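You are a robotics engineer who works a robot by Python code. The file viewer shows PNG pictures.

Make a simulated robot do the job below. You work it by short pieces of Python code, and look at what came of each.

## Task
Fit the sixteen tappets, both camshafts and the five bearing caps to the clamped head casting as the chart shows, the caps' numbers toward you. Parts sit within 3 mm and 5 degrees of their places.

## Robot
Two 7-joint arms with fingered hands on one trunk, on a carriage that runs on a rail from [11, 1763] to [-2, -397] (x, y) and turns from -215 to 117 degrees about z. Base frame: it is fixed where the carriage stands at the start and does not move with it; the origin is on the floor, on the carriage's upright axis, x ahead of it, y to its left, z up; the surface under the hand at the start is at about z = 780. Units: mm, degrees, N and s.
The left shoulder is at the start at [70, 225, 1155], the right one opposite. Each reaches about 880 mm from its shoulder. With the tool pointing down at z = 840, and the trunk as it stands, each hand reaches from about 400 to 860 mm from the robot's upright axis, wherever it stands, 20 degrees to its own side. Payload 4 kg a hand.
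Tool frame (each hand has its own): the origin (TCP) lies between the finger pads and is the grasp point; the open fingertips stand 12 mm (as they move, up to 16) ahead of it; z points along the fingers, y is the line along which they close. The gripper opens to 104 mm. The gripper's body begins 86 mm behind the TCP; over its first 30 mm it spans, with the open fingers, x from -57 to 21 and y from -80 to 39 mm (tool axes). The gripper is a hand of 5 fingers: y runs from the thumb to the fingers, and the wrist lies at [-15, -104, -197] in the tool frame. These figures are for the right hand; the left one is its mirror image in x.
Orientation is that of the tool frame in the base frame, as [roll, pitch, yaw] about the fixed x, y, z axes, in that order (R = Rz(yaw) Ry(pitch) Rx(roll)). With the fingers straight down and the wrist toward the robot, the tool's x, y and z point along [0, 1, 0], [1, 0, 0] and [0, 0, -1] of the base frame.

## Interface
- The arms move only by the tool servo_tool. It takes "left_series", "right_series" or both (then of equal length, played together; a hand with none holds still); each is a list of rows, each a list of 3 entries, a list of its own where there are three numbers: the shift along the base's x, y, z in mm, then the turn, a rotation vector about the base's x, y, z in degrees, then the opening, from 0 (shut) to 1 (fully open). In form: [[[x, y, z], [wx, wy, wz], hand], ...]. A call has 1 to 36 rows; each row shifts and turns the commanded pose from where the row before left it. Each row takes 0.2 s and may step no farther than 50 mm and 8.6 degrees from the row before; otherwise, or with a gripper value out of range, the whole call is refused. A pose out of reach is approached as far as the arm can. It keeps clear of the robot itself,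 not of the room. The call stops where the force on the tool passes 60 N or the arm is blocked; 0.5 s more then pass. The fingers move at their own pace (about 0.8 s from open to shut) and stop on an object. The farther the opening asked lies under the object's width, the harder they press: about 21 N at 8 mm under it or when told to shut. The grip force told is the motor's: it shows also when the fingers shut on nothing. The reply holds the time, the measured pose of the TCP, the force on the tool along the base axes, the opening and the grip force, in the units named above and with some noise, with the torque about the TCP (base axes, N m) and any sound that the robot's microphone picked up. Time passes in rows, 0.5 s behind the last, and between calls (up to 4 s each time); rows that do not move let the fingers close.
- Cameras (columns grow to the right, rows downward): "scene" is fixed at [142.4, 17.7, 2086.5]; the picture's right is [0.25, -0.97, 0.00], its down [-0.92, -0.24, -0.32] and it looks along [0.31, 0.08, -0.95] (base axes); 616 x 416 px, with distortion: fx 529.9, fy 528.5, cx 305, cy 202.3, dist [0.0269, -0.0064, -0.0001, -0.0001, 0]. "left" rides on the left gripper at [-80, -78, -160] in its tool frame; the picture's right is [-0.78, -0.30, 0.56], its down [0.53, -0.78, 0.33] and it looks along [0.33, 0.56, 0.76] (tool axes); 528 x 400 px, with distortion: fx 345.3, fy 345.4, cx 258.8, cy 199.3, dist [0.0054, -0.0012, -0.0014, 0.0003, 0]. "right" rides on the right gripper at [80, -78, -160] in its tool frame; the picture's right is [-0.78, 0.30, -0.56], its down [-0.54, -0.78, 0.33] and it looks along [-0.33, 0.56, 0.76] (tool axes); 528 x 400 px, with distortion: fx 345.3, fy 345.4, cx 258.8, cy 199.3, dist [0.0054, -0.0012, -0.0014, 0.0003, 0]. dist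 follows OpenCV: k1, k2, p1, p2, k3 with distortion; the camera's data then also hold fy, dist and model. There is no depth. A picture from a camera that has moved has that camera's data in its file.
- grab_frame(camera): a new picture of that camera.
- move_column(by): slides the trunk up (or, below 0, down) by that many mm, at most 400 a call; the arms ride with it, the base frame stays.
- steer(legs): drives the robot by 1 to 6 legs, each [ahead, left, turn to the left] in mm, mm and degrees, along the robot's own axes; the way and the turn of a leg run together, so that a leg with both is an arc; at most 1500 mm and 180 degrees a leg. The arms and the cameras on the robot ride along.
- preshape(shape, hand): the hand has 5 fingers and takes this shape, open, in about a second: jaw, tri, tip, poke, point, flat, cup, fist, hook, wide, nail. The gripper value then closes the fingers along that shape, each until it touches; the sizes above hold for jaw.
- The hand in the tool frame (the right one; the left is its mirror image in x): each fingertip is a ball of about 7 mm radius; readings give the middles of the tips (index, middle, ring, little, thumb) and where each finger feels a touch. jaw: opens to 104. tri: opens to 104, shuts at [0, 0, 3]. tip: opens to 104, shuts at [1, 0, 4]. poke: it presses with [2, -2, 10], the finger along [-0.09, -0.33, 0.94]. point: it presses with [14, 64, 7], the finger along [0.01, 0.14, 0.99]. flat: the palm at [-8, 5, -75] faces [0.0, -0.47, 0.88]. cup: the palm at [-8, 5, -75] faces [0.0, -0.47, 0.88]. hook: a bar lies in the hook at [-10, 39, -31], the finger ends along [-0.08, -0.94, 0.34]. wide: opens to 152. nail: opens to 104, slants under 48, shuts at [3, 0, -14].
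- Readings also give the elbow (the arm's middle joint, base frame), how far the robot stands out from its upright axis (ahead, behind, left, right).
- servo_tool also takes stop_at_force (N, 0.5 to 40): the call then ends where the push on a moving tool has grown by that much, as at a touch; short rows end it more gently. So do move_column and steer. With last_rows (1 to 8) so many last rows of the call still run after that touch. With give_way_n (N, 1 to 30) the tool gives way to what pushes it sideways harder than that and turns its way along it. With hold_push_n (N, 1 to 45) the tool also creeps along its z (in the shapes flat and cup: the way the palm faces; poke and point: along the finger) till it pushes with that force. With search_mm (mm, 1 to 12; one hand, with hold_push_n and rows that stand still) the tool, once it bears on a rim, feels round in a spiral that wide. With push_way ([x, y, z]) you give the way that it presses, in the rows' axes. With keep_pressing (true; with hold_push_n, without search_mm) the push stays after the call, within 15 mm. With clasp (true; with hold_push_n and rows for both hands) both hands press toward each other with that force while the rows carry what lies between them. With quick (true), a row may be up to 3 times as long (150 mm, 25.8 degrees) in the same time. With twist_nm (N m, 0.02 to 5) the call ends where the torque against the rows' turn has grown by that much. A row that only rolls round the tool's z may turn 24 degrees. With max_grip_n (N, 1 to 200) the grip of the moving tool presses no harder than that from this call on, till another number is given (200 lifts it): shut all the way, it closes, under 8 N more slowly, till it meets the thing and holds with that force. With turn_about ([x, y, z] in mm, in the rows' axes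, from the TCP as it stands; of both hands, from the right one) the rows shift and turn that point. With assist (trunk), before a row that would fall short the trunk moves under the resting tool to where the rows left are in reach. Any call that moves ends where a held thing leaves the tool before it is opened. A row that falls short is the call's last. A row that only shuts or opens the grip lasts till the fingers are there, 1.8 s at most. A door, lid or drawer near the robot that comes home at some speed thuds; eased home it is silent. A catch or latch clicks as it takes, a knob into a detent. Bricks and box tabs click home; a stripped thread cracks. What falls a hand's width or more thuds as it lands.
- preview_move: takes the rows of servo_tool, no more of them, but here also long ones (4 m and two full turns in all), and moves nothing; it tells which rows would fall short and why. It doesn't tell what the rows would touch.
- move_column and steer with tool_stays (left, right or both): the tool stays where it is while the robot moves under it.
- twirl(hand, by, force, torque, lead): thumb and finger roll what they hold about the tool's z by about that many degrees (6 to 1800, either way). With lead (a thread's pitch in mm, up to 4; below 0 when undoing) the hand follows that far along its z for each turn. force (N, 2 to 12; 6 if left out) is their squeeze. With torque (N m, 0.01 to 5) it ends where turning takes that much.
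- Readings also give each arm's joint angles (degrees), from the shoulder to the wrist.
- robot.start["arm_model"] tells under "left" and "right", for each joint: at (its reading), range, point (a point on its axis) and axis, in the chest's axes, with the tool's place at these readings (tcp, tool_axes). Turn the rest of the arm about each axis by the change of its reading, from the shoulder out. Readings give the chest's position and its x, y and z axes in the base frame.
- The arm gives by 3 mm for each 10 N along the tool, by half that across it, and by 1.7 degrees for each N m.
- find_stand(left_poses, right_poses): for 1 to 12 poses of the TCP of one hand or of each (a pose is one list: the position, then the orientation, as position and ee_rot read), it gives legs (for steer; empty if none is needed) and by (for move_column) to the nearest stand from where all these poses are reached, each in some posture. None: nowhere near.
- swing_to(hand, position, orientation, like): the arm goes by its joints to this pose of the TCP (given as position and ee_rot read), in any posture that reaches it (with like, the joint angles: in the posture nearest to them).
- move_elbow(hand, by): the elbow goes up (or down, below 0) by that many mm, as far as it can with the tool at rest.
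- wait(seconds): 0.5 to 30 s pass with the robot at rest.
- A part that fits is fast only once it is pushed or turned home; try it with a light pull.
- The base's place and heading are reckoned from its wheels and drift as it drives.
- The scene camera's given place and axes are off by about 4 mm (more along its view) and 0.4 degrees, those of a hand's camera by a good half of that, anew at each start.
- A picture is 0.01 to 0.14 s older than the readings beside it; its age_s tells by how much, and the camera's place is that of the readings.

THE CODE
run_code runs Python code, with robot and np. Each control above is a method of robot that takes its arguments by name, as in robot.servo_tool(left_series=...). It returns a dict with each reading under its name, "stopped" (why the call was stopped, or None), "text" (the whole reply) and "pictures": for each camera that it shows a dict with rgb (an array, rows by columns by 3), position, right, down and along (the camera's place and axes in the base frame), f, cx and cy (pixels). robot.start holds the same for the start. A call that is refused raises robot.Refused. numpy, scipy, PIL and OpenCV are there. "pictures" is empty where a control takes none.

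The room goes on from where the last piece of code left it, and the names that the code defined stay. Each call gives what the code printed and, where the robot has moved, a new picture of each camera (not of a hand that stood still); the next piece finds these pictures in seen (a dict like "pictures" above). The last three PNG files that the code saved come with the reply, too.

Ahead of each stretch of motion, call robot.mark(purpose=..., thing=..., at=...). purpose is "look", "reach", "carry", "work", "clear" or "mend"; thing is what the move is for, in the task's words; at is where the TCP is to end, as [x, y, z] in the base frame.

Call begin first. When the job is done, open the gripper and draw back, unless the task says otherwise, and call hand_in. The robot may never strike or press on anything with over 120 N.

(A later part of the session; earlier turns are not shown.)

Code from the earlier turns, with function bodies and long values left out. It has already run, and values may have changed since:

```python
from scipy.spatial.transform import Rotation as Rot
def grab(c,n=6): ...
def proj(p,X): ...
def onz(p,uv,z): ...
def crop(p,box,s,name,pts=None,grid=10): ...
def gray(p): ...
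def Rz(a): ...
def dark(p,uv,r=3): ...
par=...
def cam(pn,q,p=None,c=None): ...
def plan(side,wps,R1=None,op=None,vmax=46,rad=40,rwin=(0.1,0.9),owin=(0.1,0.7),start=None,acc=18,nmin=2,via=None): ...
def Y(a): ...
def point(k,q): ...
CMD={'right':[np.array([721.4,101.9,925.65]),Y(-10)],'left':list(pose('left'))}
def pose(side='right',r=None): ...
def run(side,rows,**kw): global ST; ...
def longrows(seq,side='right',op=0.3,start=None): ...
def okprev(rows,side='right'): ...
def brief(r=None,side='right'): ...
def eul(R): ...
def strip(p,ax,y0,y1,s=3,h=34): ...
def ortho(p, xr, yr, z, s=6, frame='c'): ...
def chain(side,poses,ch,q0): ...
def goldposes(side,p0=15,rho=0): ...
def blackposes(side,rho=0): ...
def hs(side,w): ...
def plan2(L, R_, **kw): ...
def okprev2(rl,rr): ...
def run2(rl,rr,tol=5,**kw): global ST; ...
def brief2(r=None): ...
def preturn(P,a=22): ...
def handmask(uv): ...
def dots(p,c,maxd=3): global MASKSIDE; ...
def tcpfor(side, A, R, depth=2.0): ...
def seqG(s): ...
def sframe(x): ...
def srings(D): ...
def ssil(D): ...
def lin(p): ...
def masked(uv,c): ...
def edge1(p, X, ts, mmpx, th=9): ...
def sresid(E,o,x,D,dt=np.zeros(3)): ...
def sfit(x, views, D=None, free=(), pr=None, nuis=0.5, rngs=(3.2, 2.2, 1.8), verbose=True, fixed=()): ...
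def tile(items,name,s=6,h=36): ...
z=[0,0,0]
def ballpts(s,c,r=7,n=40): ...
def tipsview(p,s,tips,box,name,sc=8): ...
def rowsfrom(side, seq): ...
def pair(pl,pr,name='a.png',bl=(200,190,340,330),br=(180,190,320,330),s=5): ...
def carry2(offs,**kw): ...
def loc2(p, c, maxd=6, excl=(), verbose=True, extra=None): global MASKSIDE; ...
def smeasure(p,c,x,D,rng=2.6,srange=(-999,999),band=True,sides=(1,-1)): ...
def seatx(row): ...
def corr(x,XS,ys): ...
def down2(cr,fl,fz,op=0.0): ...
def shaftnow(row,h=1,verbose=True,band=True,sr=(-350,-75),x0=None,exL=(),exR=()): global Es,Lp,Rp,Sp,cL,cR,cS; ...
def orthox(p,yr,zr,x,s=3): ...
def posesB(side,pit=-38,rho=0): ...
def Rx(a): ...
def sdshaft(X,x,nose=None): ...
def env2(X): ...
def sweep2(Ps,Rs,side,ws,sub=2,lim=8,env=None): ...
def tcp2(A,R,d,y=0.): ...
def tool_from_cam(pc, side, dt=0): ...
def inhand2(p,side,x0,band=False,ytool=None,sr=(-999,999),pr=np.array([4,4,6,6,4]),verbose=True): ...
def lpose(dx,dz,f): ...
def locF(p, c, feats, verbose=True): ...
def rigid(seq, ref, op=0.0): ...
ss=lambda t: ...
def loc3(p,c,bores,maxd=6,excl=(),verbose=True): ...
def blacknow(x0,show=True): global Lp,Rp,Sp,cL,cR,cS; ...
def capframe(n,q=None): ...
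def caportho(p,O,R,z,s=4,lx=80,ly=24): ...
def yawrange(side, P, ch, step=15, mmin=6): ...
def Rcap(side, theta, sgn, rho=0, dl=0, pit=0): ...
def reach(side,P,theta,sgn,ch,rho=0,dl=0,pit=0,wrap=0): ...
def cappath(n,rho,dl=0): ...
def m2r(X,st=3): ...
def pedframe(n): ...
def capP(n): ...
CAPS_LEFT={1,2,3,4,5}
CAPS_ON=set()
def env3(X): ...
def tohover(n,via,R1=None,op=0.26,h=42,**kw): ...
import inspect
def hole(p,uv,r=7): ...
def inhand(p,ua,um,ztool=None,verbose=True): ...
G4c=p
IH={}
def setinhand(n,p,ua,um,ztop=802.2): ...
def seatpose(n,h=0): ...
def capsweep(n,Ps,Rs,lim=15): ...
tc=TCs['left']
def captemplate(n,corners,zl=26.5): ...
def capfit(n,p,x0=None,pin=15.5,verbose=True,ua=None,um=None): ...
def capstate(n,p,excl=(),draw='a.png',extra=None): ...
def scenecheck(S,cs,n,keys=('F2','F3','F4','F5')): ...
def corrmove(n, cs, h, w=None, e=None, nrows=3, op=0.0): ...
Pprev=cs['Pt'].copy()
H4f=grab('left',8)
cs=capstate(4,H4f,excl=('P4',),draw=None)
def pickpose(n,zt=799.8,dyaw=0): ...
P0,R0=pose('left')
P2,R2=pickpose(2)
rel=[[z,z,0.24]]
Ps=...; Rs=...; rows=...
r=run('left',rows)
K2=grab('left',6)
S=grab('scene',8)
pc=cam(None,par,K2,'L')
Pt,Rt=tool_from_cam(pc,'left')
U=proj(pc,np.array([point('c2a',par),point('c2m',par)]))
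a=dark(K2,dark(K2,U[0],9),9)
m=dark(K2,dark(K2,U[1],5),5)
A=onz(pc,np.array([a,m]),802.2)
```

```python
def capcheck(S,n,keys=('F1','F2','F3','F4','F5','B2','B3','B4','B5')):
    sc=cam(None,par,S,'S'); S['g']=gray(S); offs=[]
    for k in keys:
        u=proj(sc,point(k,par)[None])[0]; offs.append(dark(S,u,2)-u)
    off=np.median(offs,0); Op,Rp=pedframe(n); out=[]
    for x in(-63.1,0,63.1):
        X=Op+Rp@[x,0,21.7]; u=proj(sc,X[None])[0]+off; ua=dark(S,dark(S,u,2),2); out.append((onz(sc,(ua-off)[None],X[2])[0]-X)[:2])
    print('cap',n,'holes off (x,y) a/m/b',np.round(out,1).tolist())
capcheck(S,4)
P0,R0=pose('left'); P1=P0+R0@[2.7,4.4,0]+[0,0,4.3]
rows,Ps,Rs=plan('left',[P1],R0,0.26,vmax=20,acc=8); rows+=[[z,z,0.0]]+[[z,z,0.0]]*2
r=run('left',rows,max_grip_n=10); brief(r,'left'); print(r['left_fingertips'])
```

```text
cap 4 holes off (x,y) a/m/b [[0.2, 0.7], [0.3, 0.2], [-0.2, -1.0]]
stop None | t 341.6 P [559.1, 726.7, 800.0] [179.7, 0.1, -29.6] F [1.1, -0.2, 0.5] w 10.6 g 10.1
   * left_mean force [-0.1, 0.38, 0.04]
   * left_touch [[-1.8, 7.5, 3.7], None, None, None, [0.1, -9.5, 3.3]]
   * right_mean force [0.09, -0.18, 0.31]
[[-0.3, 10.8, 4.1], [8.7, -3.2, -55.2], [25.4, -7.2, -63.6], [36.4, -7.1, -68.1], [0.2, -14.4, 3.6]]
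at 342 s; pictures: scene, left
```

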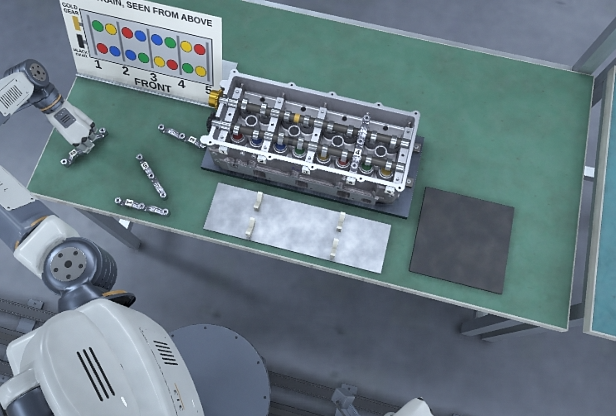

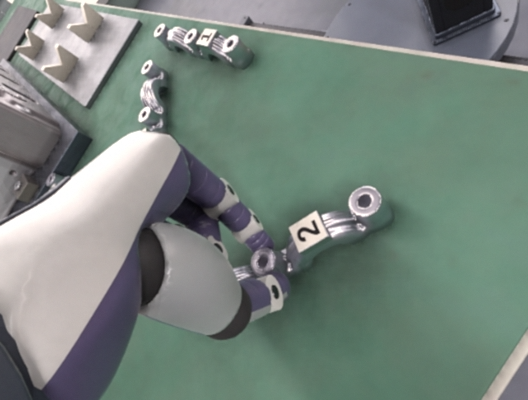

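```python
G2=grab('left',8)
ih=setinhand(2,G2,(365,201),(262,261))
def labcorners(n):
    ih=IH[n]; return proj(tc,ih['O']+np.array([[-40.6,-7.9,26.5],[-40.6,8.2,26.5],[-22.6,8.2,26.5],[-22.6,-7.9,26.5]])@ih['R'].T)
LC=labcorners(2); captemplate(2,LC); capfit(2,G2)
crop(G2,(240,170,400,290),6,'a.png',pts=list(LC)+[ih['a'],ih['m']])
def carryplan(n,h,vias,extra_yaw=0,**kw):
    P0,R0=pose('left'); Pm,Rm=tool_from_cam(cam(None,par,IH[n]['p'],'L'),'left')
    Ph,Rh=seatpose(n,h); dR=Rh@Rm.T; ang=np.degrees(np.arctan2(dR[1,0],dR[0,0]))+extra_yaw
    return m2r(Ph),Rz(ang)@R0,ang
P1,R1,ang=carryplan(2,11,None); P0,R0=pose('left'); print(P1,ang,eul(R1),P0)
rows,Ps,Rs=plan('left',[P0+[0,0,80],np.array([625,540,1012.]),np.array([P1[0],P1[1],1012]),P1],R1,0.0,vmax=44,rad=45,acc=11,rwin=(0.08,0.7))
print(len(rows),capsweep(2,Ps,Rs),sweep2(Ps,Rs,'left',12,env=env3),okprev(rows+longrows([(P1+[0,0,-13],R1)],'left',0.0,start=(P1,R1)),'left')); print(Ps.round())
```

```text
cap in tool [[-63.88  -1.45  -3.16]
 [ -1.16  -1.44  -3.16]] len 62.7 yaw 0.01
label corners in cap frame [[-40.6, -7.9, 26.5], [-40.6, 8.2, 26.5], [-22.6, 8.2, 26.5], [-22.6, -7.9, 26.5]]
capfit [-0.01 -0.02 -0.01  0.04  0.01  0.  ] sd [0.16 0.19 0.25 0.45 0.44 0.24] res [ 0. -0.  0.  0.] rms 0.11 a [363.8  200.51] m [262.54 261.03]
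[682.56374202 240.69285423 959.94944873] 29.421464322354307 [-180.0, 0.0, -0.07] [559.784 727.241 798.5  ]
19 {'table': (3.2, 0), 'plates': (11.5, 18), 'front': (7.3, 18), 'ped': (2.0, 18), 'gold': (-0.9, 18), 'black': (-1.0, 18)} {'cap2': (-4.1, 0)} True
[[ 560.  727.  799.]
 [ 560.  727.  806.]
 [ 560.  727.  824.]
 [ 560.  725.  853.]
 [ 566.  709.  887.]
 [ 577.  678.  914.]
 [ 589.  645.  937.]
 [ 600.  611.  961.]
 [ 612.  578.  985.]
 [ 623.  542. 1004.]
 [ 632.  501. 1012.]
 [ 640.  460. 1012.]
 [ 648.  418. 1012.]
 [ 656.  376. 1012.]
 [ 665.  335. 1012.]
 [ 673.  293. 1012.]
 [ 680.  256. 1005.]
 [ 682.  242.  983.]
 [ 683.  241.  966.]
 [ 683.  241.  960.]]
at 342 s; pictures: scene, a.png
```

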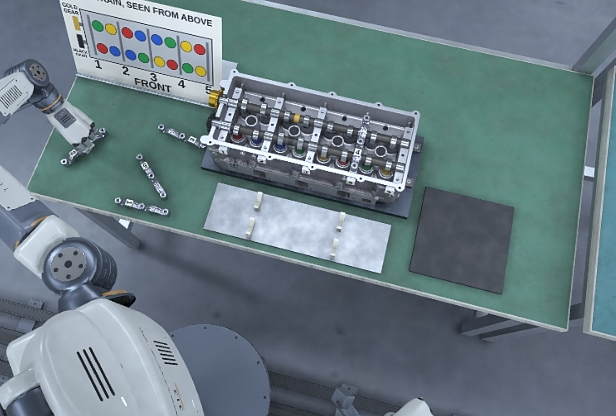

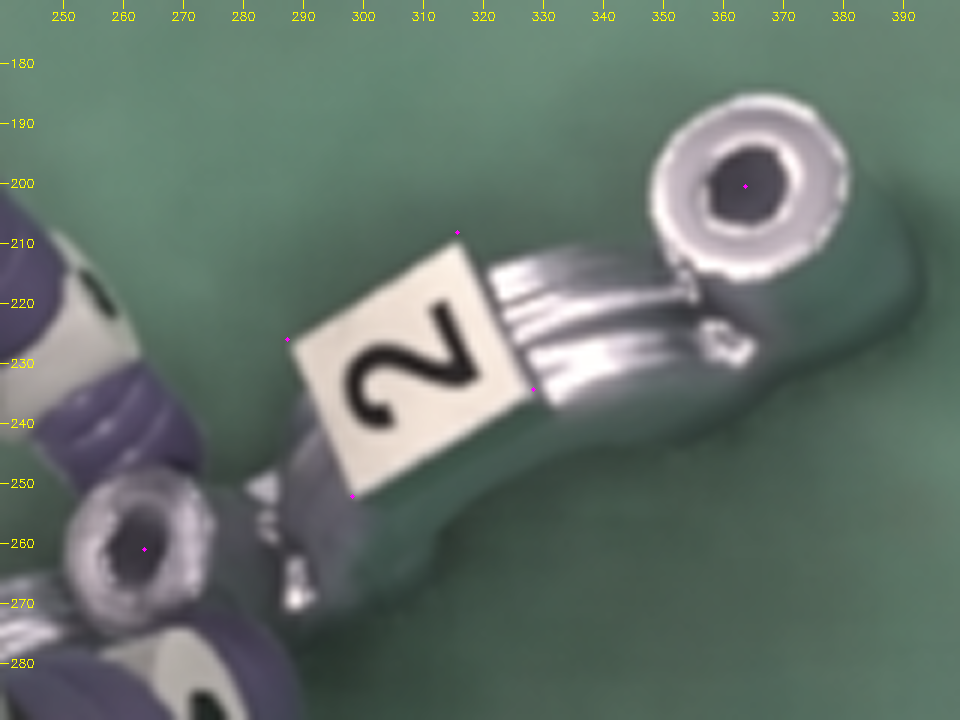

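```python
P1,R1,ang=carryplan(2,12.5,None,extra_yaw=-0.3); P1=P1+[-0.5,0,0]
rows,Ps,Rs=plan('left',[P0+[0,0,80],np.array([625,540,1012.]),np.array([P1[0],P1[1],1015]),P1],R1,0.0,vmax=44,rad=45,acc=10,rwin=(0.08,0.7))
robot.mark(purpose='carry',thing='bearing cap 2',at=m2r(seatpose(2)[0]).round(1).tolist())
r=run('left',rows); brief(r,'left'); print(r['left_fingertips']); CAPS_LEFT.discard(2)
def capstate(n,p,excl=(),draw='a.png',extra=None,_f=capstate): return _f(n,p,tuple(excl)+tuple(f'P{k}' for k in CAPS_ON|{n}),draw,extra)
H=grab('left',8); S=grab('scene',8); capfit(2,H,IH[2]['x']); cs=capstate(2,H); scenecheck(S,cs,2,keys=('F1','F2','F3','F4','F5'))
```

```text
stop None | t 346.3 P [680.0, 238.9, 962.8] [179.6, 0.1, -0.6] F [0.1, -0.5, -0.4] w 10.5 g 10.0
   * left_touch [[-0.2, 6.6, 4.1], None, None, None, [1.1, -8.9, 2.7]]
[[-0.3, 10.8, 4.1], [9.2, -1.8, -58.7], [25.3, -4.7, -65.7], [36.8, -5.5, -71.3], [0.2, -14.4, 3.6]]
capfit [ 0.28 -0.27  0.38  2.35 -0.92  0.11] sd [0.19 0.24 0.32 0.48 0.5  0.27] res [-1.2  0.7 -0.7 -0.7] rms 0.27 a [364.6  201.33] m [263.02 261.7 ]
loc L [-0.71 -0.5  -1.01 -0.01 -0.   -0.05] ['P3', 'P5', 'F2', 'F3'] [0.2, 0.1, -0.0, -0.3, -0.1, -0.2, 0.1, 0.3]
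cap base vs seat [-0.82  2.01 12.43] rot [ 2.29 -0.9  -0.1 ] a [-0.8  2.1 11.4] b [-0.8  1.9 13.4]
dot offs [[0.18, -0.05], [0.05, 0.06], [0.16, 0.05], [0.13, 0.07], [-0.02, -0.01]]
scene: a-hole pred [263.18 141.85] seen [262.83 141.65] mm diff [0.28 0.92 0.  ]
  triangulated minus fit [-0.12  0.63  1.25] gap [-0.11  0.05 -0.04]
at 346 s; pictures: scene, left, a.png
```

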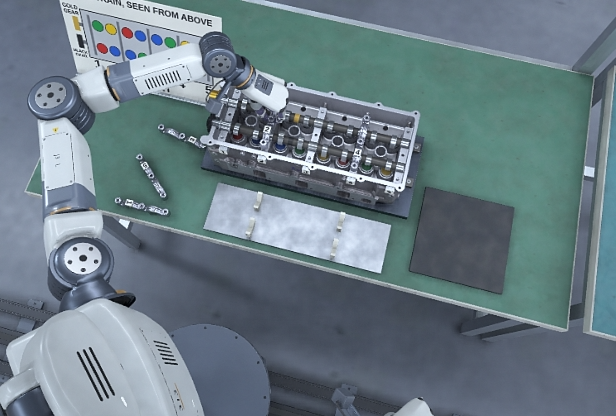

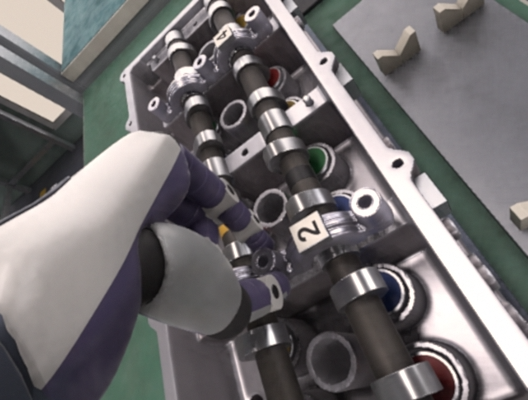

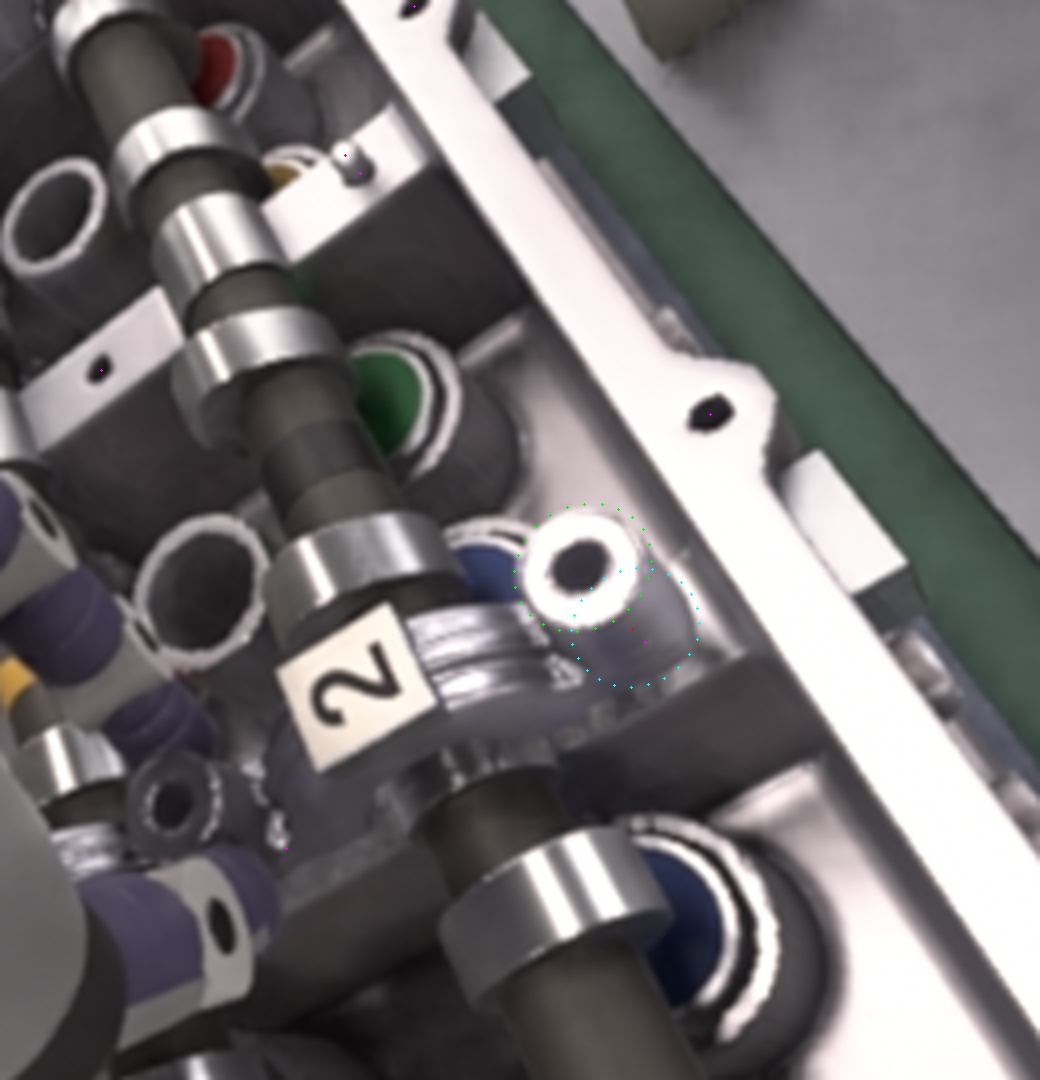

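```python
src=inspect.getsource(capfit).replace('[x[3]/1.0,x[4]/5,x[5]/5]','[x[3]/0.15,x[4]/1.5,x[5]/5]')
exec(src)
capfit(2,H,np.zeros(6)); cs=capstate(2,H); scenecheck(S,cs,2,keys=('F1','F2','F3','F4','F5'))
tile([(G2,(364,201),'a0'),(G2,(262,261),'m0'),(G2,(308,231),'l0'),(H,(364,201),'a1'),(H,(262,261),'m1'),(H,(308,231),'l1')],'b.png',s=7,h=25)
```

```text
capfit [ 0.47  0.22  0.78  0.81 -1.11  0.2 ] sd [0.2  0.26 0.37 0.51 0.52 0.29] res [-2.5  0.3 -0.7 -1.2] rms 0.26 a [364.6  201.33] m [263.02 261.7 ]
loc L [-0.71 -0.5  -1.01 -0.01 -0.   -0.05] ['P3', 'P5', 'F2', 'F3'] [0.2, 0.1, -0.0, -0.3, -0.1, -0.2, 0.1, 0.3]
cap base vs seat [-0.58  1.1  12.03] rot [ 0.75 -1.09 -0.02] a [-0.6  1.1 10.8] b [-0.6  1.1 13.2]
dot offs [[0.18, -0.05], [0.05, 0.06], [0.16, 0.05], [0.13, 0.07], [-0.02, -0.01]]
scene: a-hole pred [263.4  141.94] seen [262.83 141.65] mm diff [0.37 1.48 0.  ]
  triangulated minus fit [-0.2   0.99  1.98] gap [-0.23  0.11 -0.08]
at 346 s; pictures: a.png, b.png
```

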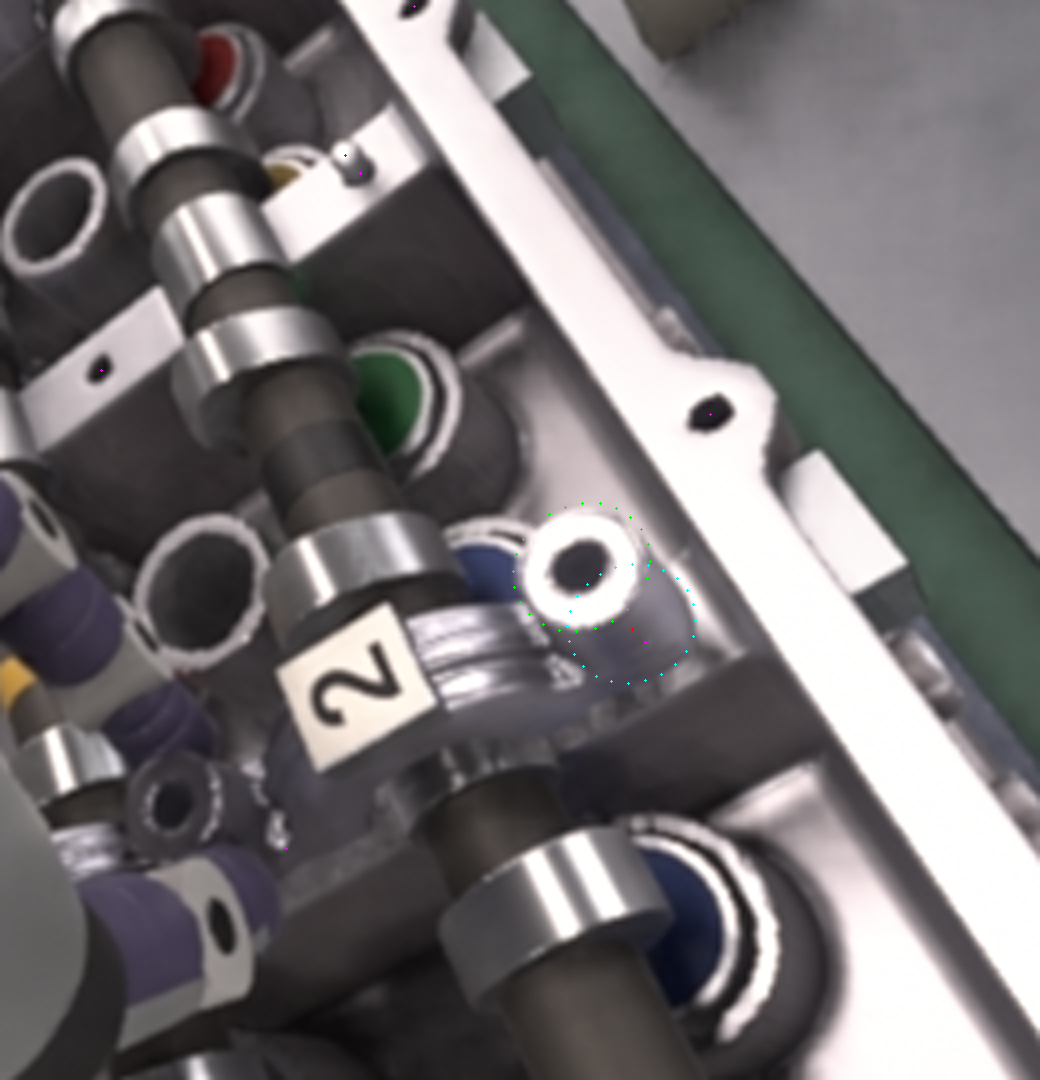

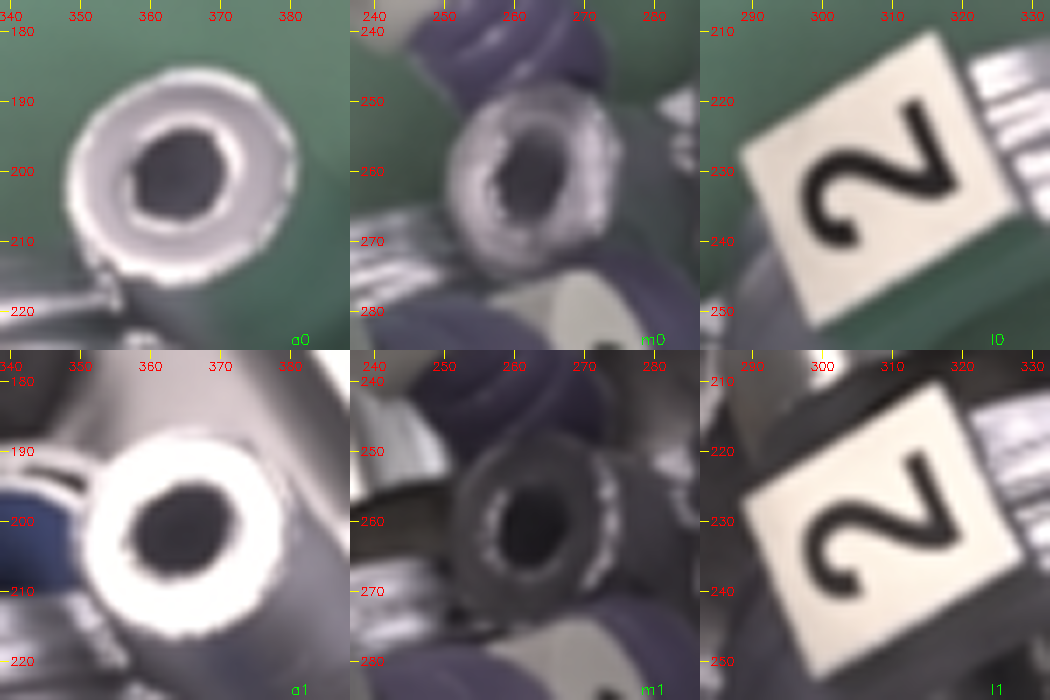

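```python
def setx(n,x,pin=15.5):
    ih=IH[n]; x=np.array(x,float); c=ih['O0']+ih['R0']@[0,0,pin]; R_=ih['R0']@Rot.from_rotvec(np.radians(x[3:6])).as_matrix(); ih['O'],ih['R'],ih['x']=c+x[:3]-R_@[0,0,pin],R_,x
setx(2,[0,0,0.2,0,-0.2,0]); cs=capstate(2,H,draw=None); scenecheck(S,cs,2,keys=('F1','F2','F3','F4','F5'))
rows=corrmove(2,cs,7.5,w=[0,0,cs['w'][2]],e=cs['e']+[0,0.25,0],nrows=2)
r=run('left',rows); brief(r,'left'); print(r['left_fingertips'])
H=grab('left',8); S=grab('scene',8); x0=IH[2]['x'].copy(); capfit(2,H,x0); setx(2,x0); cs=capstate(2,H); scenecheck(S,cs,2,keys=('F1','F2','F3','F4','F5'))
```

```text
loc L [-0.71 -0.5  -1.01 -0.01 -0.   -0.05] ['P3', 'P5', 'F2', 'F3'] [0.2, 0.1, -0.0, -0.3, -0.1, -0.2, 0.1, 0.3]
cap base vs seat [-1.3  1.1 12.6] rot [-0.06 -0.18 -0.22] a [-1.3  1.3 12.4] b [-1.3  0.9 12.8]
dot offs [[0.18, -0.05], [0.05, 0.06], [0.16, 0.05], [0.13, 0.07], [-0.02, -0.01]]
scene: a-hole pred [263.08 141.74] seen [262.83 141.65] mm diff [ 0.08  0.63 -0.  ]
  triangulated minus fit [-0.08  0.41  0.8 ] gap [-0.16  0.07 -0.05]
dP [ 1.3  -1.36 -5.1 ]
stop None | t 347.0 P [682.0, 236.7, 956.9] [179.6, 0.1, -0.6] F [-0.5, -0.2, -0.3] w 10.5 g 10.5
   * left_touch [[-0.9, 7.1, 3.6], None, None, None, [0.4, -9.6, 2.5]]
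[[-0.3, 10.8, 4.1], [9.2, -1.8, -58.7], [25.3, -4.7, -65.7], [36.8, -5.5, -71.3], [0.2, -14.4, 3.6]]
capfit [ 0.4   0.32  0.75  0.67 -1.02 -0.02] sd [0.21 0.27 0.38 0.51 0.54 0.3 ] res [-2.1  0.7 -1.1  2.1] rms 0.25 a [364.67 201.33] m [263.21 259.88]
loc L [ 0.39  0.21 -0.93  0.01 -0.01 -0.05] ['P3', 'P5', 'F2', 'F3'] [-0.0, 0.3, 0.1, -0.4, -0.1, -0.2, 0.0, 0.2]
cap base vs seat [ 0.71 -0.82  8.33] rot [-0.15 -0.18 -0.28] a [ 0.7 -0.5  8.1] b [ 0.7 -1.1  8.5]
dot offs [[0.17, -0.06], [0.05, 0.06], [0.14, 0.05], [0.13, 0.07], [-0.02, -0.01]]
scene: a-hole pred [264.22 141.93] seen [263.87 141.85] mm diff [-0.01  0.83  0.  ]
  triangulated minus fit [-0.1   0.52  1.02] gap [-0.3   0.14 -0.1 ]
at 347 s; pictures: scene, left, a.png
```

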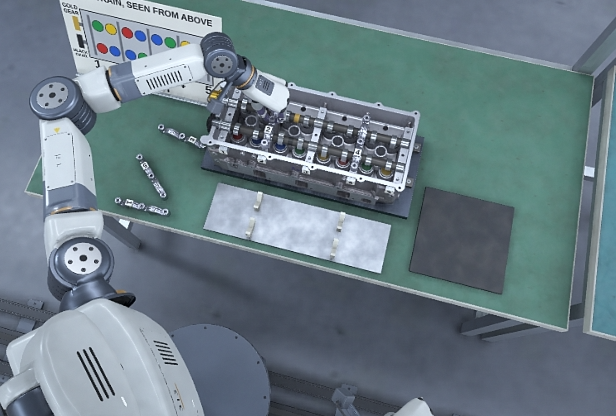

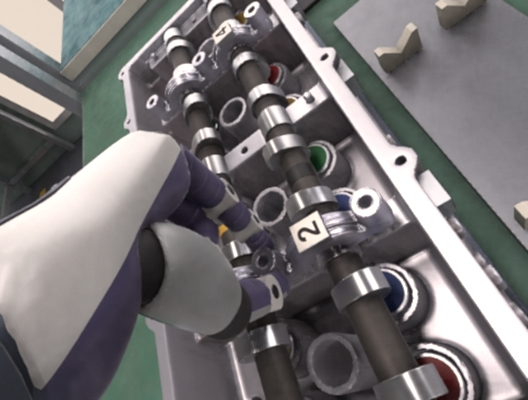

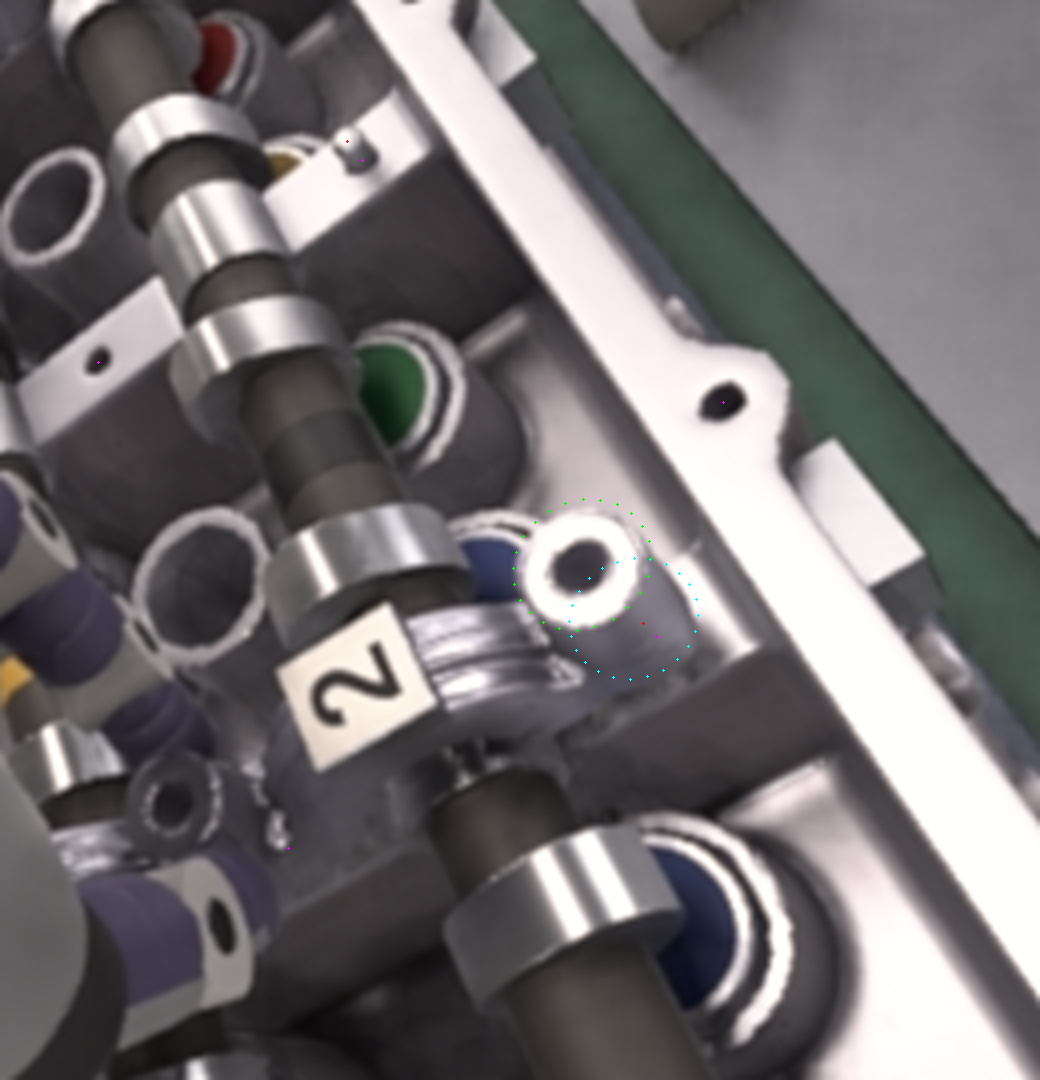

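```python
rows=[[[-0.4,0.3,-1.0],[0,0,0.3],0.0]]+[[[0,0,-1.7],z,0.0]]*7
Pprev=cs['Pt'].copy()
r=run('left',rows,stop_at_force=4); brief(r,'left'); print(r['left_fingertips'],r['left_ft_torque'])
H=grab('left',8); S=grab('scene',8); capfit(2,H,x0); cs=capstate(2,H); scenecheck(S,cs,2,keys=('F1','F2','F3','F4','F5')); print(cs['Pt']-Pprev)
```

```text
resync [-2.  -1.3  5.1]
stop stopped in row 8 (left hand): the force on the tool changed by as much as was asked; the commanded pose now lies on the row's line, as far along as the tool got | t 349.3 P [681.0, 238.3, 948.6] [179.6, 0.0, -0.1] F [0.5, 0.6, 0.7] w 10.5 g 10.1
   * left_touch [[-1.1, 6.8, 4.3], None, None, None, [-0.1, -8.7, 3.1]]
   * stopped in row 8 (left hand) the force on the tool changed by as much as was asked; the commanded pose now lies on the row's line, as far along as the tool got
[[-0.3, 10.8, 4.1], [9.2, -1.8, -58.7], [25.3, -4.7, -65.7], [36.8, -5.5, -71.3], [0.2, -14.4, 3.6]] [0.0, -0.04, 0.0]
capfit [ 0.47  0.15  0.43  0.59 -0.02  0.41] sd [0.2  0.23 0.33 0.47 0.48 0.28] res [-2.7  0.2  0.3 -1.9] rms 0.26 a [363.3  200.22] m [262.01 262.18]
loc L [ 0.74 -0.64 -0.14  0.02 -0.    0.03] ['P3', 'F2', 'F3'] [-0.0, 0.0, -0.1, -0.1, 0.0, 0.1]
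cap base vs seat [ 0.58 -0.19 -0.82] rot [ 0.57 -0.01  0.65] a [ 0.6 -0.9 -0.8] b [ 0.6  0.5 -0.8]
dot offs [[0.17, -0.05], [0.05, 0.06], [0.16, 0.05], [0.13, 0.07], [-0.02, -0.01]]
scene: a-hole pred [264.78 143.63] seen [264.28 143.47] mm diff [0.12 1.25 0.  ]
  triangulated minus fit [-0.17  0.81  1.59] gap [-0.33  0.15 -0.11]
[-0.54988669  0.58727629 -8.93309989]
at 349 s; pictures: scene, left, a.png
```

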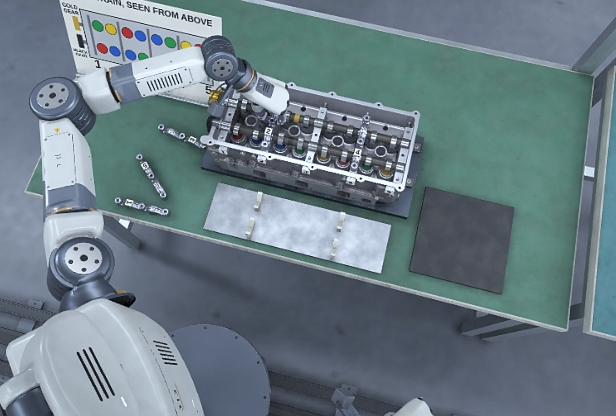

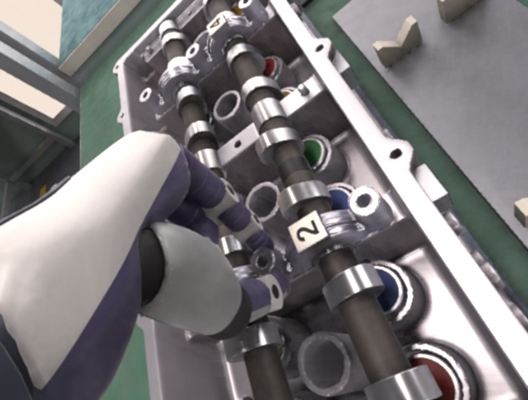

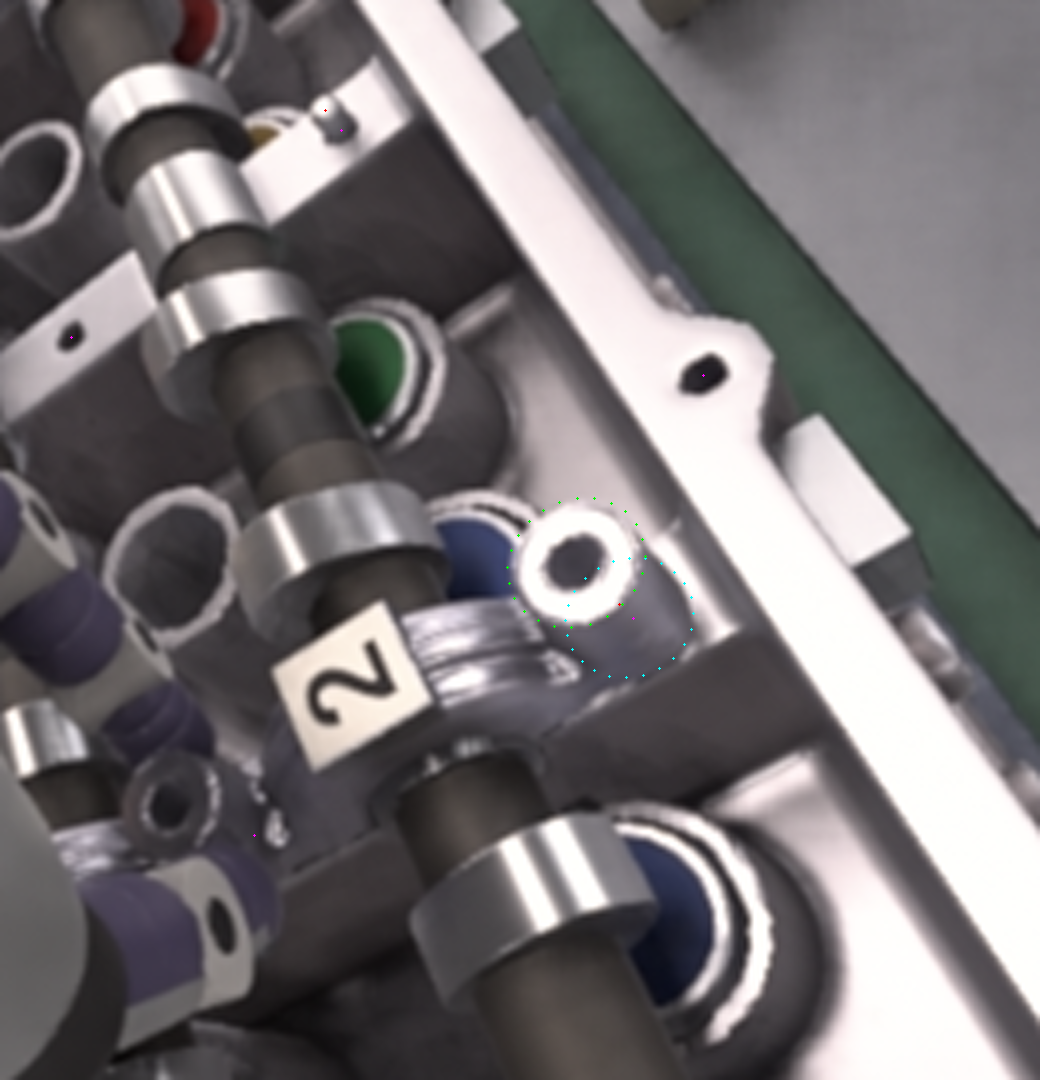

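```python
CAPS_ON.add(2)
P0,R0=pose('left'); P3,R3=pickpose(3); P3=P3+[0,0,6]
S_=hs('left',28.4); print(S_.round(0).tolist())
rows,Ps,Rs=plan('left',[P0+[0,0,65],P3+[0,0,205],P3],R3,0.26,vmax=44,rad=55,acc=13,rwin=(0.1,0.62),start=(P0,R0))
for r_ in rows: r_[2]=0.26
print(len(rows),sweep2(list(Ps)+[P3-[0,0,8]],list(Rs)+[R3],'left',28.4,env=env3,lim=30),okprev(rows+[[[0,0,-8],z,0.26]],'left')); print(Ps.round())
```

```text
[[-0.0, -21.0, 3.0, 8.0], [-0.0, -23.0, 1.0, 8.0], [-0.0, -24.0, -2.0, 8.0], [-0.0, -26.0, -4.0, 9.0], [-0.0, -27.0, -7.0, 9.0], [-0.0, -28.0, -10.0, 9.0], [-0.0, -30.0, -12.0, 9.0], [-0.0, -31.0, -15.0, 9.0], [-0.0, -31.0, -15.0, 9.0], [-0.0, -32.0, -18.0, 10.0], [-0.0, -32.0, -21.0, 10.0], [-0.0, -33.0, -24.0, 10.0], [-0.0, -34.0, -27.0, 11.0], [-0.0, -34.0, -30.0, 11.0], [-0.0, -35.0, -33.0, 11.0], [-0.0, -35.0, -36.0, 11.0], [-0.0, -36.0, -39.0, 12.0], [-0.0, -37.0, -42.0, 12.0], [-0.0, -37.0, -45.0, 12.0], [-0.0, -38.0, -48.0, 13.0], [-0.0, -38.0, -51.0, 13.0], [-0.0, -38.0, -51.0, 13.0], [-0.0, -40.0, -55.0, 14.0], [-0.0, -41.0, -59.0, 15.0], [-0.0, -43.0, -63.0, 15.0], [-0.0, -44.0, -67.0, 16.0], [-0.0, -46.0, -71.0, 17.0], [-0.0, -47.0, -75.0, 18.0], [-0.0, -49.0, -79.0, 19.0], [-0.0, -50.0, -83.0, 20.0], [-0.0, -52.0, -87.0, 20.0], [-0.0, -53.0, -91.0, 21.0], [-0.0, -55.0, -95.0, 22.0], [-1.0, 20.0, 4.0, 7.0], [-1.0, 22.0, 3.0, 7.0], [-1.0, 24.0, 1.0, 7.0], [-1.0, 26.0, -1.0, 8.0], [-1.0, 28.0, -3.0, 8.0], [-1.0, 30.0, -4.0, 8.0], [-0.0, 32.0, -6.0, 8.0], [-0.0, 32.0, -6.0, 8.0], [-0.0, 33.0, -8.0, 8.0], [-0.0, 35.0, -11.0, 8.0], [-0.0, 36.0, -13.0, 8.0], [-0.0, 38.0, -16.0, 8.0], [-0.0, 39.0, -18.0, 9.0], [-0.0, 41.0, -20.0, 9.0], [-0.0, 42.0, -23.0, 9.0], [-0.0, 44.0, -25.0, 9.0], [-0.0, 44.0, -25.0, 9.0], [-0.0, 43.0, -28.0, 9.0], [-0.0, 42.0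, -31.0, 9.0], [-0.0, 41.0, -34.0, 10.0], [-0.0, 41.0, -37.0, 10.0], [-0.0, 40.0, -40.0, 10.0], [-0.0, 39.0, -43.0, 10.0], [-0.0, 38.0, -46.0, 10.0], [-0.0, 37.0, -49.0, 10.0], [-0.0, 36.0, -51.0, 11.0], [-0.0, 36.0, -54.0, 11.0], [-0.0, 35.0, -57.0, 11.0], [-0.0, 34.0, -60.0, 11.0], [-0.0, 33.0, -63.0, 11.0], [-0.0, 32.0, -66.0, 11.0], [-0.0, 32.0, -69.0, 12.0], [-0.0, 31.0, -72.0, 12.0], [-0.0, 30.0, -75.0, 12.0], [8.0, -4.0, -47.0, 7.0], [8.0, -2.0, -44.0, 7.0], [8.0, -1.0, -42.0, 7.0], [9.0, -0.0, -39.0, 8.0], [9.0, 1.0, -37.0, 8.0], [9.0, 2.0, -34.0, 8.0], [9.0, 2.0, -34.0, 8.0], [9.0, 5.0, -34.0, 8.0], [9.0, 7.0, -34.0, 8.0], [9.0, 10.0, -35.0, 8.0], [9.0, 13.0, -35.0, 8.0], [10.0, 15.0, -35.0, 9.0], [10.0, 18.0, -35.0, 9.0], [10.0, 21.0, -36.0, 9.0], [10.0, 23.0, -36.0, 9.0], [10.0, 26.0, -36.0, 9.0], [10.0, 26.0, -36.0, 9.0], [10.0, 26.0, -39.0, 9.0], [10.0, 26.0, -42.0, 9.0], [10.0, 26.0, -45.0, 9.0], [11.0, 27.0, -48.0, 10.0], [11.0, 27.0, -51.0, 10.0], [11.0, 27.0, -54.0, 10.0], [11.0, 27.0, -57.0, 10.0], [11.0, 27.0, -60.0, 10.0], [11.0, 27.0, -63.0, 10.0], [12.0, 28.0, -66.0, 11.0], [12.0, 28.0, -69.0, 11.0], [12.0, 28.0, -72.0, 11.0], [12.0, 28.0, -75.0, 11.0], [24.0, -8.0, -55.0, 7.0], [25.0, -7.0, -53.0, 7.0], [25.0, -6.0, -50.0, 7.0], [25.0, -5.0, -48.0, 8.0], [26.0, -4.0, -46.0, 8.0], [26.0, -3.0, -43.0, 8.0], [26.0, -2.0, -41.0, 8.0], [26.0, -2.0, -41.0, 8.0], [26.0, 1.0, -41.0, 8.0], [26.0, 3.0, -41.0, 8.0], [26.0, 6.0, -41.0, 8.0], [26.0, 9.0, -41.0, 8.0], [27.0, 11.0, -42.0, 9.0], [27.0, 14.0, -42.0, 9.0], [27.0, 17.0, -42.0, 9.0], [27.0, 19.0, -42.0, 9.0], [27.0, 22.0, -42.0, 9.0], [27.0, 22.0, -42.0, 9.0], [27.0, 22.0, -45.0, 9.0], [27.0, 22.0, -48.0, 9.0], [27.0, 23.0, -51.0, 9.0], [27.0, 23.0, -54.0, 10.0], [27.0, 23.0, -57.0, 10.0], [27.0, 23.0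, -60.0, 10.0], [28.0, 24.0, -62.0, 10.0], [28.0, 24.0, -65.0, 10.0], [28.0, 24.0, -68.0, 10.0], [28.0, 24.0, -71.0, 11.0], [28.0, 25.0, -74.0, 11.0], [28.0, 25.0, -77.0, 11.0], [28.0, 25.0, -80.0, 11.0], [38.0, -7.0, -63.0, 7.0], [38.0, -6.0, -60.0, 7.0], [38.0, -5.0, -58.0, 7.0], [38.0, -4.0, -55.0, 7.0], [39.0, -3.0, -53.0, 7.0], [39.0, -2.0, -50.0, 8.0], [39.0, -2.0, -50.0, 8.0], [39.0, 1.0, -50.0, 8.0], [40.0, 3.0, -51.0, 8.0], [40.0, 6.0, -51.0, 8.0], [41.0, 9.0, -51.0, 8.0], [41.0, 12.0, -51.0, 8.0], [42.0, 14.0, -52.0, 8.0], [42.0, 17.0, -52.0, 8.0], [42.0, 17.0, -52.0, 8.0], [42.0, 17.0, -55.0, 8.0], [42.0, 18.0, -58.0, 8.0], [42.0, 18.0, -60.0, 8.0], [43.0, 18.0, -63.0, 9.0], [43.0, 18.0, -66.0, 9.0], [43.0, 18.0, -68.0, 9.0], [43.0, 19.0, -71.0, 9.0], [43.0, 19.0, -74.0, 9.0], [44.0, 19.0, -77.0, 10.0], [44.0, 20.0, -80.0, 10.0], [44.0, 20.0, -82.0, 10.0], [44.0, 20.0, -85.0, 10.0], [-0.0, 10.0, -105.0, 24.0], [7.0, 10.0, -105.0, 24.0], [14.0, 10.0, -105.0, 24.0], [22.0, 10.0, -105.0, 24.0], [29.0, 10.0, -105.0, 24.0], [36.0, 10.0, -105.0, 24.0], [15.0, -10.0, -115.0, 40.0], [15.0, -20.0, -124.0, 41.0], [15.0, -31.0, -133.0, 42.0], [15.0, -41.0, -142.0, 43.0], [15.0, -52.0, -151.0, 44.0], [15.0, -62.0, -161.0, 46.0], [15.0, -73.0, -170.0, 47.0], [15.0, -83.0, -179.0, 48.0], [15.0, -94.0, -188.0, 49.0], [15.0, -104.0, -197.0, 50.0], [-80.0, -80.0, -166.0, 22.0], [-80.0, -80.0, -167.0, 22.0], [-80.0, -80.0, -170.0, 12.0], [-76.0, -81.0, -171.0, 12.0], [-72.0, -82.0, -172.0, 12.0], [-69.0, -83.0, -173.0, 12.0], [-65.0, -84.0, -174.0, 12.0], [-61.0, -85.0, -175.0, 12.0], [-57.0, -86.0, -176.0, 12.0], [-53.0, -87.0, -177.0, 12.0], [-50.0, -88.0, -178.0, 12.0], [-46.0, -89.0, -179.0, 12.0], [-42.0, -90.0, -180.0, 12.0], [-38.0, -90.0, -180.0, 12.0], [-34.0, -91.0, -181.0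, 12.0], [-30.0, -92.0, -182.0, 12.0], [-27.0, -93.0, -183.0, 12.0], [-23.0, -94.0, -184.0, 12.0], [-19.0, -95.0, -185.0, 12.0], [-15.0, -96.0, -186.0, 12.0], [-11.0, -97.0, -187.0, 12.0], [-8.0, -98.0, -188.0, 12.0], [-4.0, -99.0, -189.0, 12.0], [-0.0, -100.0, -190.0, 12.0]]
22 {'table': (5.9, 22), 'plates': (24.9, 22), 'ped': (13.2, 0), 'tube': (21.6, 0), 'gold': (8.9, 0), 'black': (8.0, 0), 'cap2': (3.3, 0), 'cap3': (4.3, 21)} True
[[ 681.  238.  949.]
 [ 681.  238.  954.]
 [ 681.  238.  967.]
 [ 681.  242.  987.]
 [ 679.  258. 1006.]
 [ 676.  282. 1013.]
 [ 673.  308. 1013.]
 [ 670.  333. 1013.]
 [ 667.  358. 1012.]
 [ 664.  384. 1012.]
 [ 661.  409. 1012.]
 [ 658.  434. 1011.]
 [ 655.  459. 1008.]
 [ 652.  480.  993.]
 [ 651.  489.  970.]
 [ 651.  490.  944.]
 [ 651.  490.  919.]
 [ 651.  490.  893.]
 [ 651.  490.  868.]
 [ 651.  490.  842.]
 [ 651.  490.  822.]
 [ 651.  490.  810.]
 [ 651.  490.  806.]]
at 349 s; pictures: scene
```

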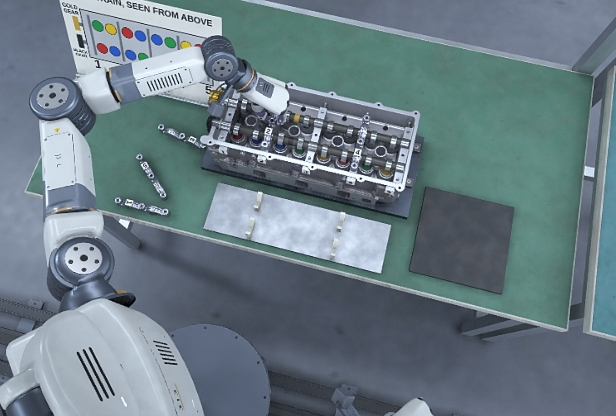

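```python
robot.mark(purpose='work',thing='bearing cap 2',at=P0.round(1).tolist())
r=run('left',[[[0,0,-2.5],z,0.0],[z,z,0.0]]); brief(r,'left')
robot.mark(purpose='clear',thing='bearing cap 2',at=(P0+[0,0,50]).round(1).tolist())
r=run('left',[[[0,0,2.5],z,0.1],[z,z,0.26]]); brief(r,'left'); print(CMD['left'][0])
robot.mark(purpose='reach',thing='bearing cap 3',at=(P3-[0,0,6]).round(1).tolist())
r=run('left',rows); brief(r,'left'); print(r['left_fingertips'])
def prepick(n):
    K=grab('left',6); pc=cam(None,par,K,'L'); Pt,Rt=tool_from_cam(pc,'left'); K['g']=gray(K)
    U=proj(pc,np.array([point(f'c{n}a',par),point(f'c{n}m',par)]))
    a=dark(K,dark(K,U[0],9),9); m=dark(K,dark(K,U[1],5),5); A=onz(pc,np.array([a,m]),802.2); T=(A-Pt)@Rt; d=T[1]-T[0]
    print(U.round(1).tolist(),a.round(1),m.round(1),T.round(1).tolist(),'len',np.linalg.norm(d).round(1),'yaw',np.degrees(np.arctan2(d[1],d[0])).round(1)); return K,T
K3,T3=prepick(3); S=grab('scene',8); capcheck(S,2,keys=('F2','F3','F4','F5','B2','B3','B4','B5'))
```

```text
stop None | t 349.8 P [681.5, 239.5, 948.0] [179.5, -0.1, -0.1] F [0.0, -0.4, 4.8] w 10.5 g 9.9
   * left_touch [[-1.0, 6.7, 4.2], None, None, None, [0.0, -9.4, 2.5]]
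stop None | t 351.2 P [681.4, 239.4, 948.0] [179.7, 0.0, 0.1] F [-0.4, 0.2, -0.6] w 26.2 g 0.0
[681.  238.3 948.6]
stop None | t 356.2 P [651.7, 490.5, 806.3] [179.8, 0.2, 79.6] F [0.3, 0.1, -0.1] w 26.1 g 0.2
[[-0.1, 21.4, 3.7], [8.3, -3.5, -47.4], [25.3, -7.6, -56.6], [36.6, -8.0, -62.2], [0.3, -21.8, 3.8]]
[[369.8, 203.6], [270.8, 263.0]] [370.6 203.5] [272.2 262.8] [[-65.3, -1.5, 3.5], [-2.7, -1.9, 3.3]] len 62.6 yaw -0.4
cap 2 holes off (x,y) a/m/b [[0.8, -0.6], [0.9, -0.9], [0.2, 0.1]]
at 356 s; pictures: scene, left
```

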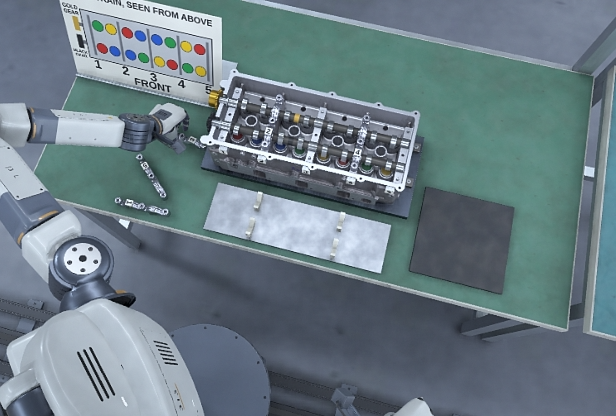

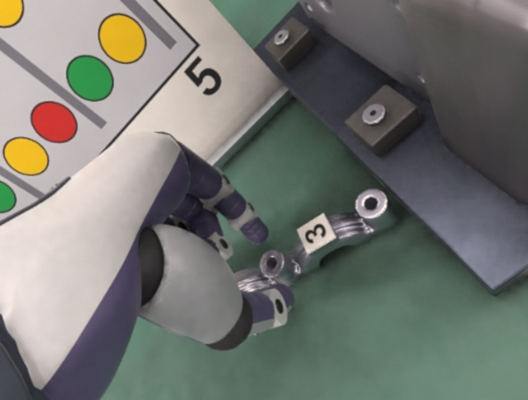

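```python
P0,R0=pose('left'); P1=P0+R0@[-1.6,-0.2,0]+[0,0,-6.6]
rows,Ps,Rs=plan('left',[P1],R0,0.26,vmax=20,acc=8); rows+=[[z,z,0.0]]*3
r=run('left',rows,max_grip_n=10); brief(r,'left'); print(r['left_fingertips'])
```

```text
stop None | t 358.9 P [651.8, 488.2, 799.6] [179.8, 0.2, 79.6] F [0.5, -0.2, 0.2] w 8.7 g 10.4
   * left_mean force [-0.06, 0.18, -0.25]
   * left_touch [[-1.3, 5.9, 3.6], None, None, None, [-0.3, -10.2, 3.3]]
   * right_mean force [0.04, 0.15, 0.12]
[[-1.6, 10.3, 3.8], [8.0, -2.7, -56.0], [24.5, -8.0, -62.7], [36.5, -7.4, -69.2], [0.3, -15.6, 2.4]]
at 359 s; pictures: scene, left
```

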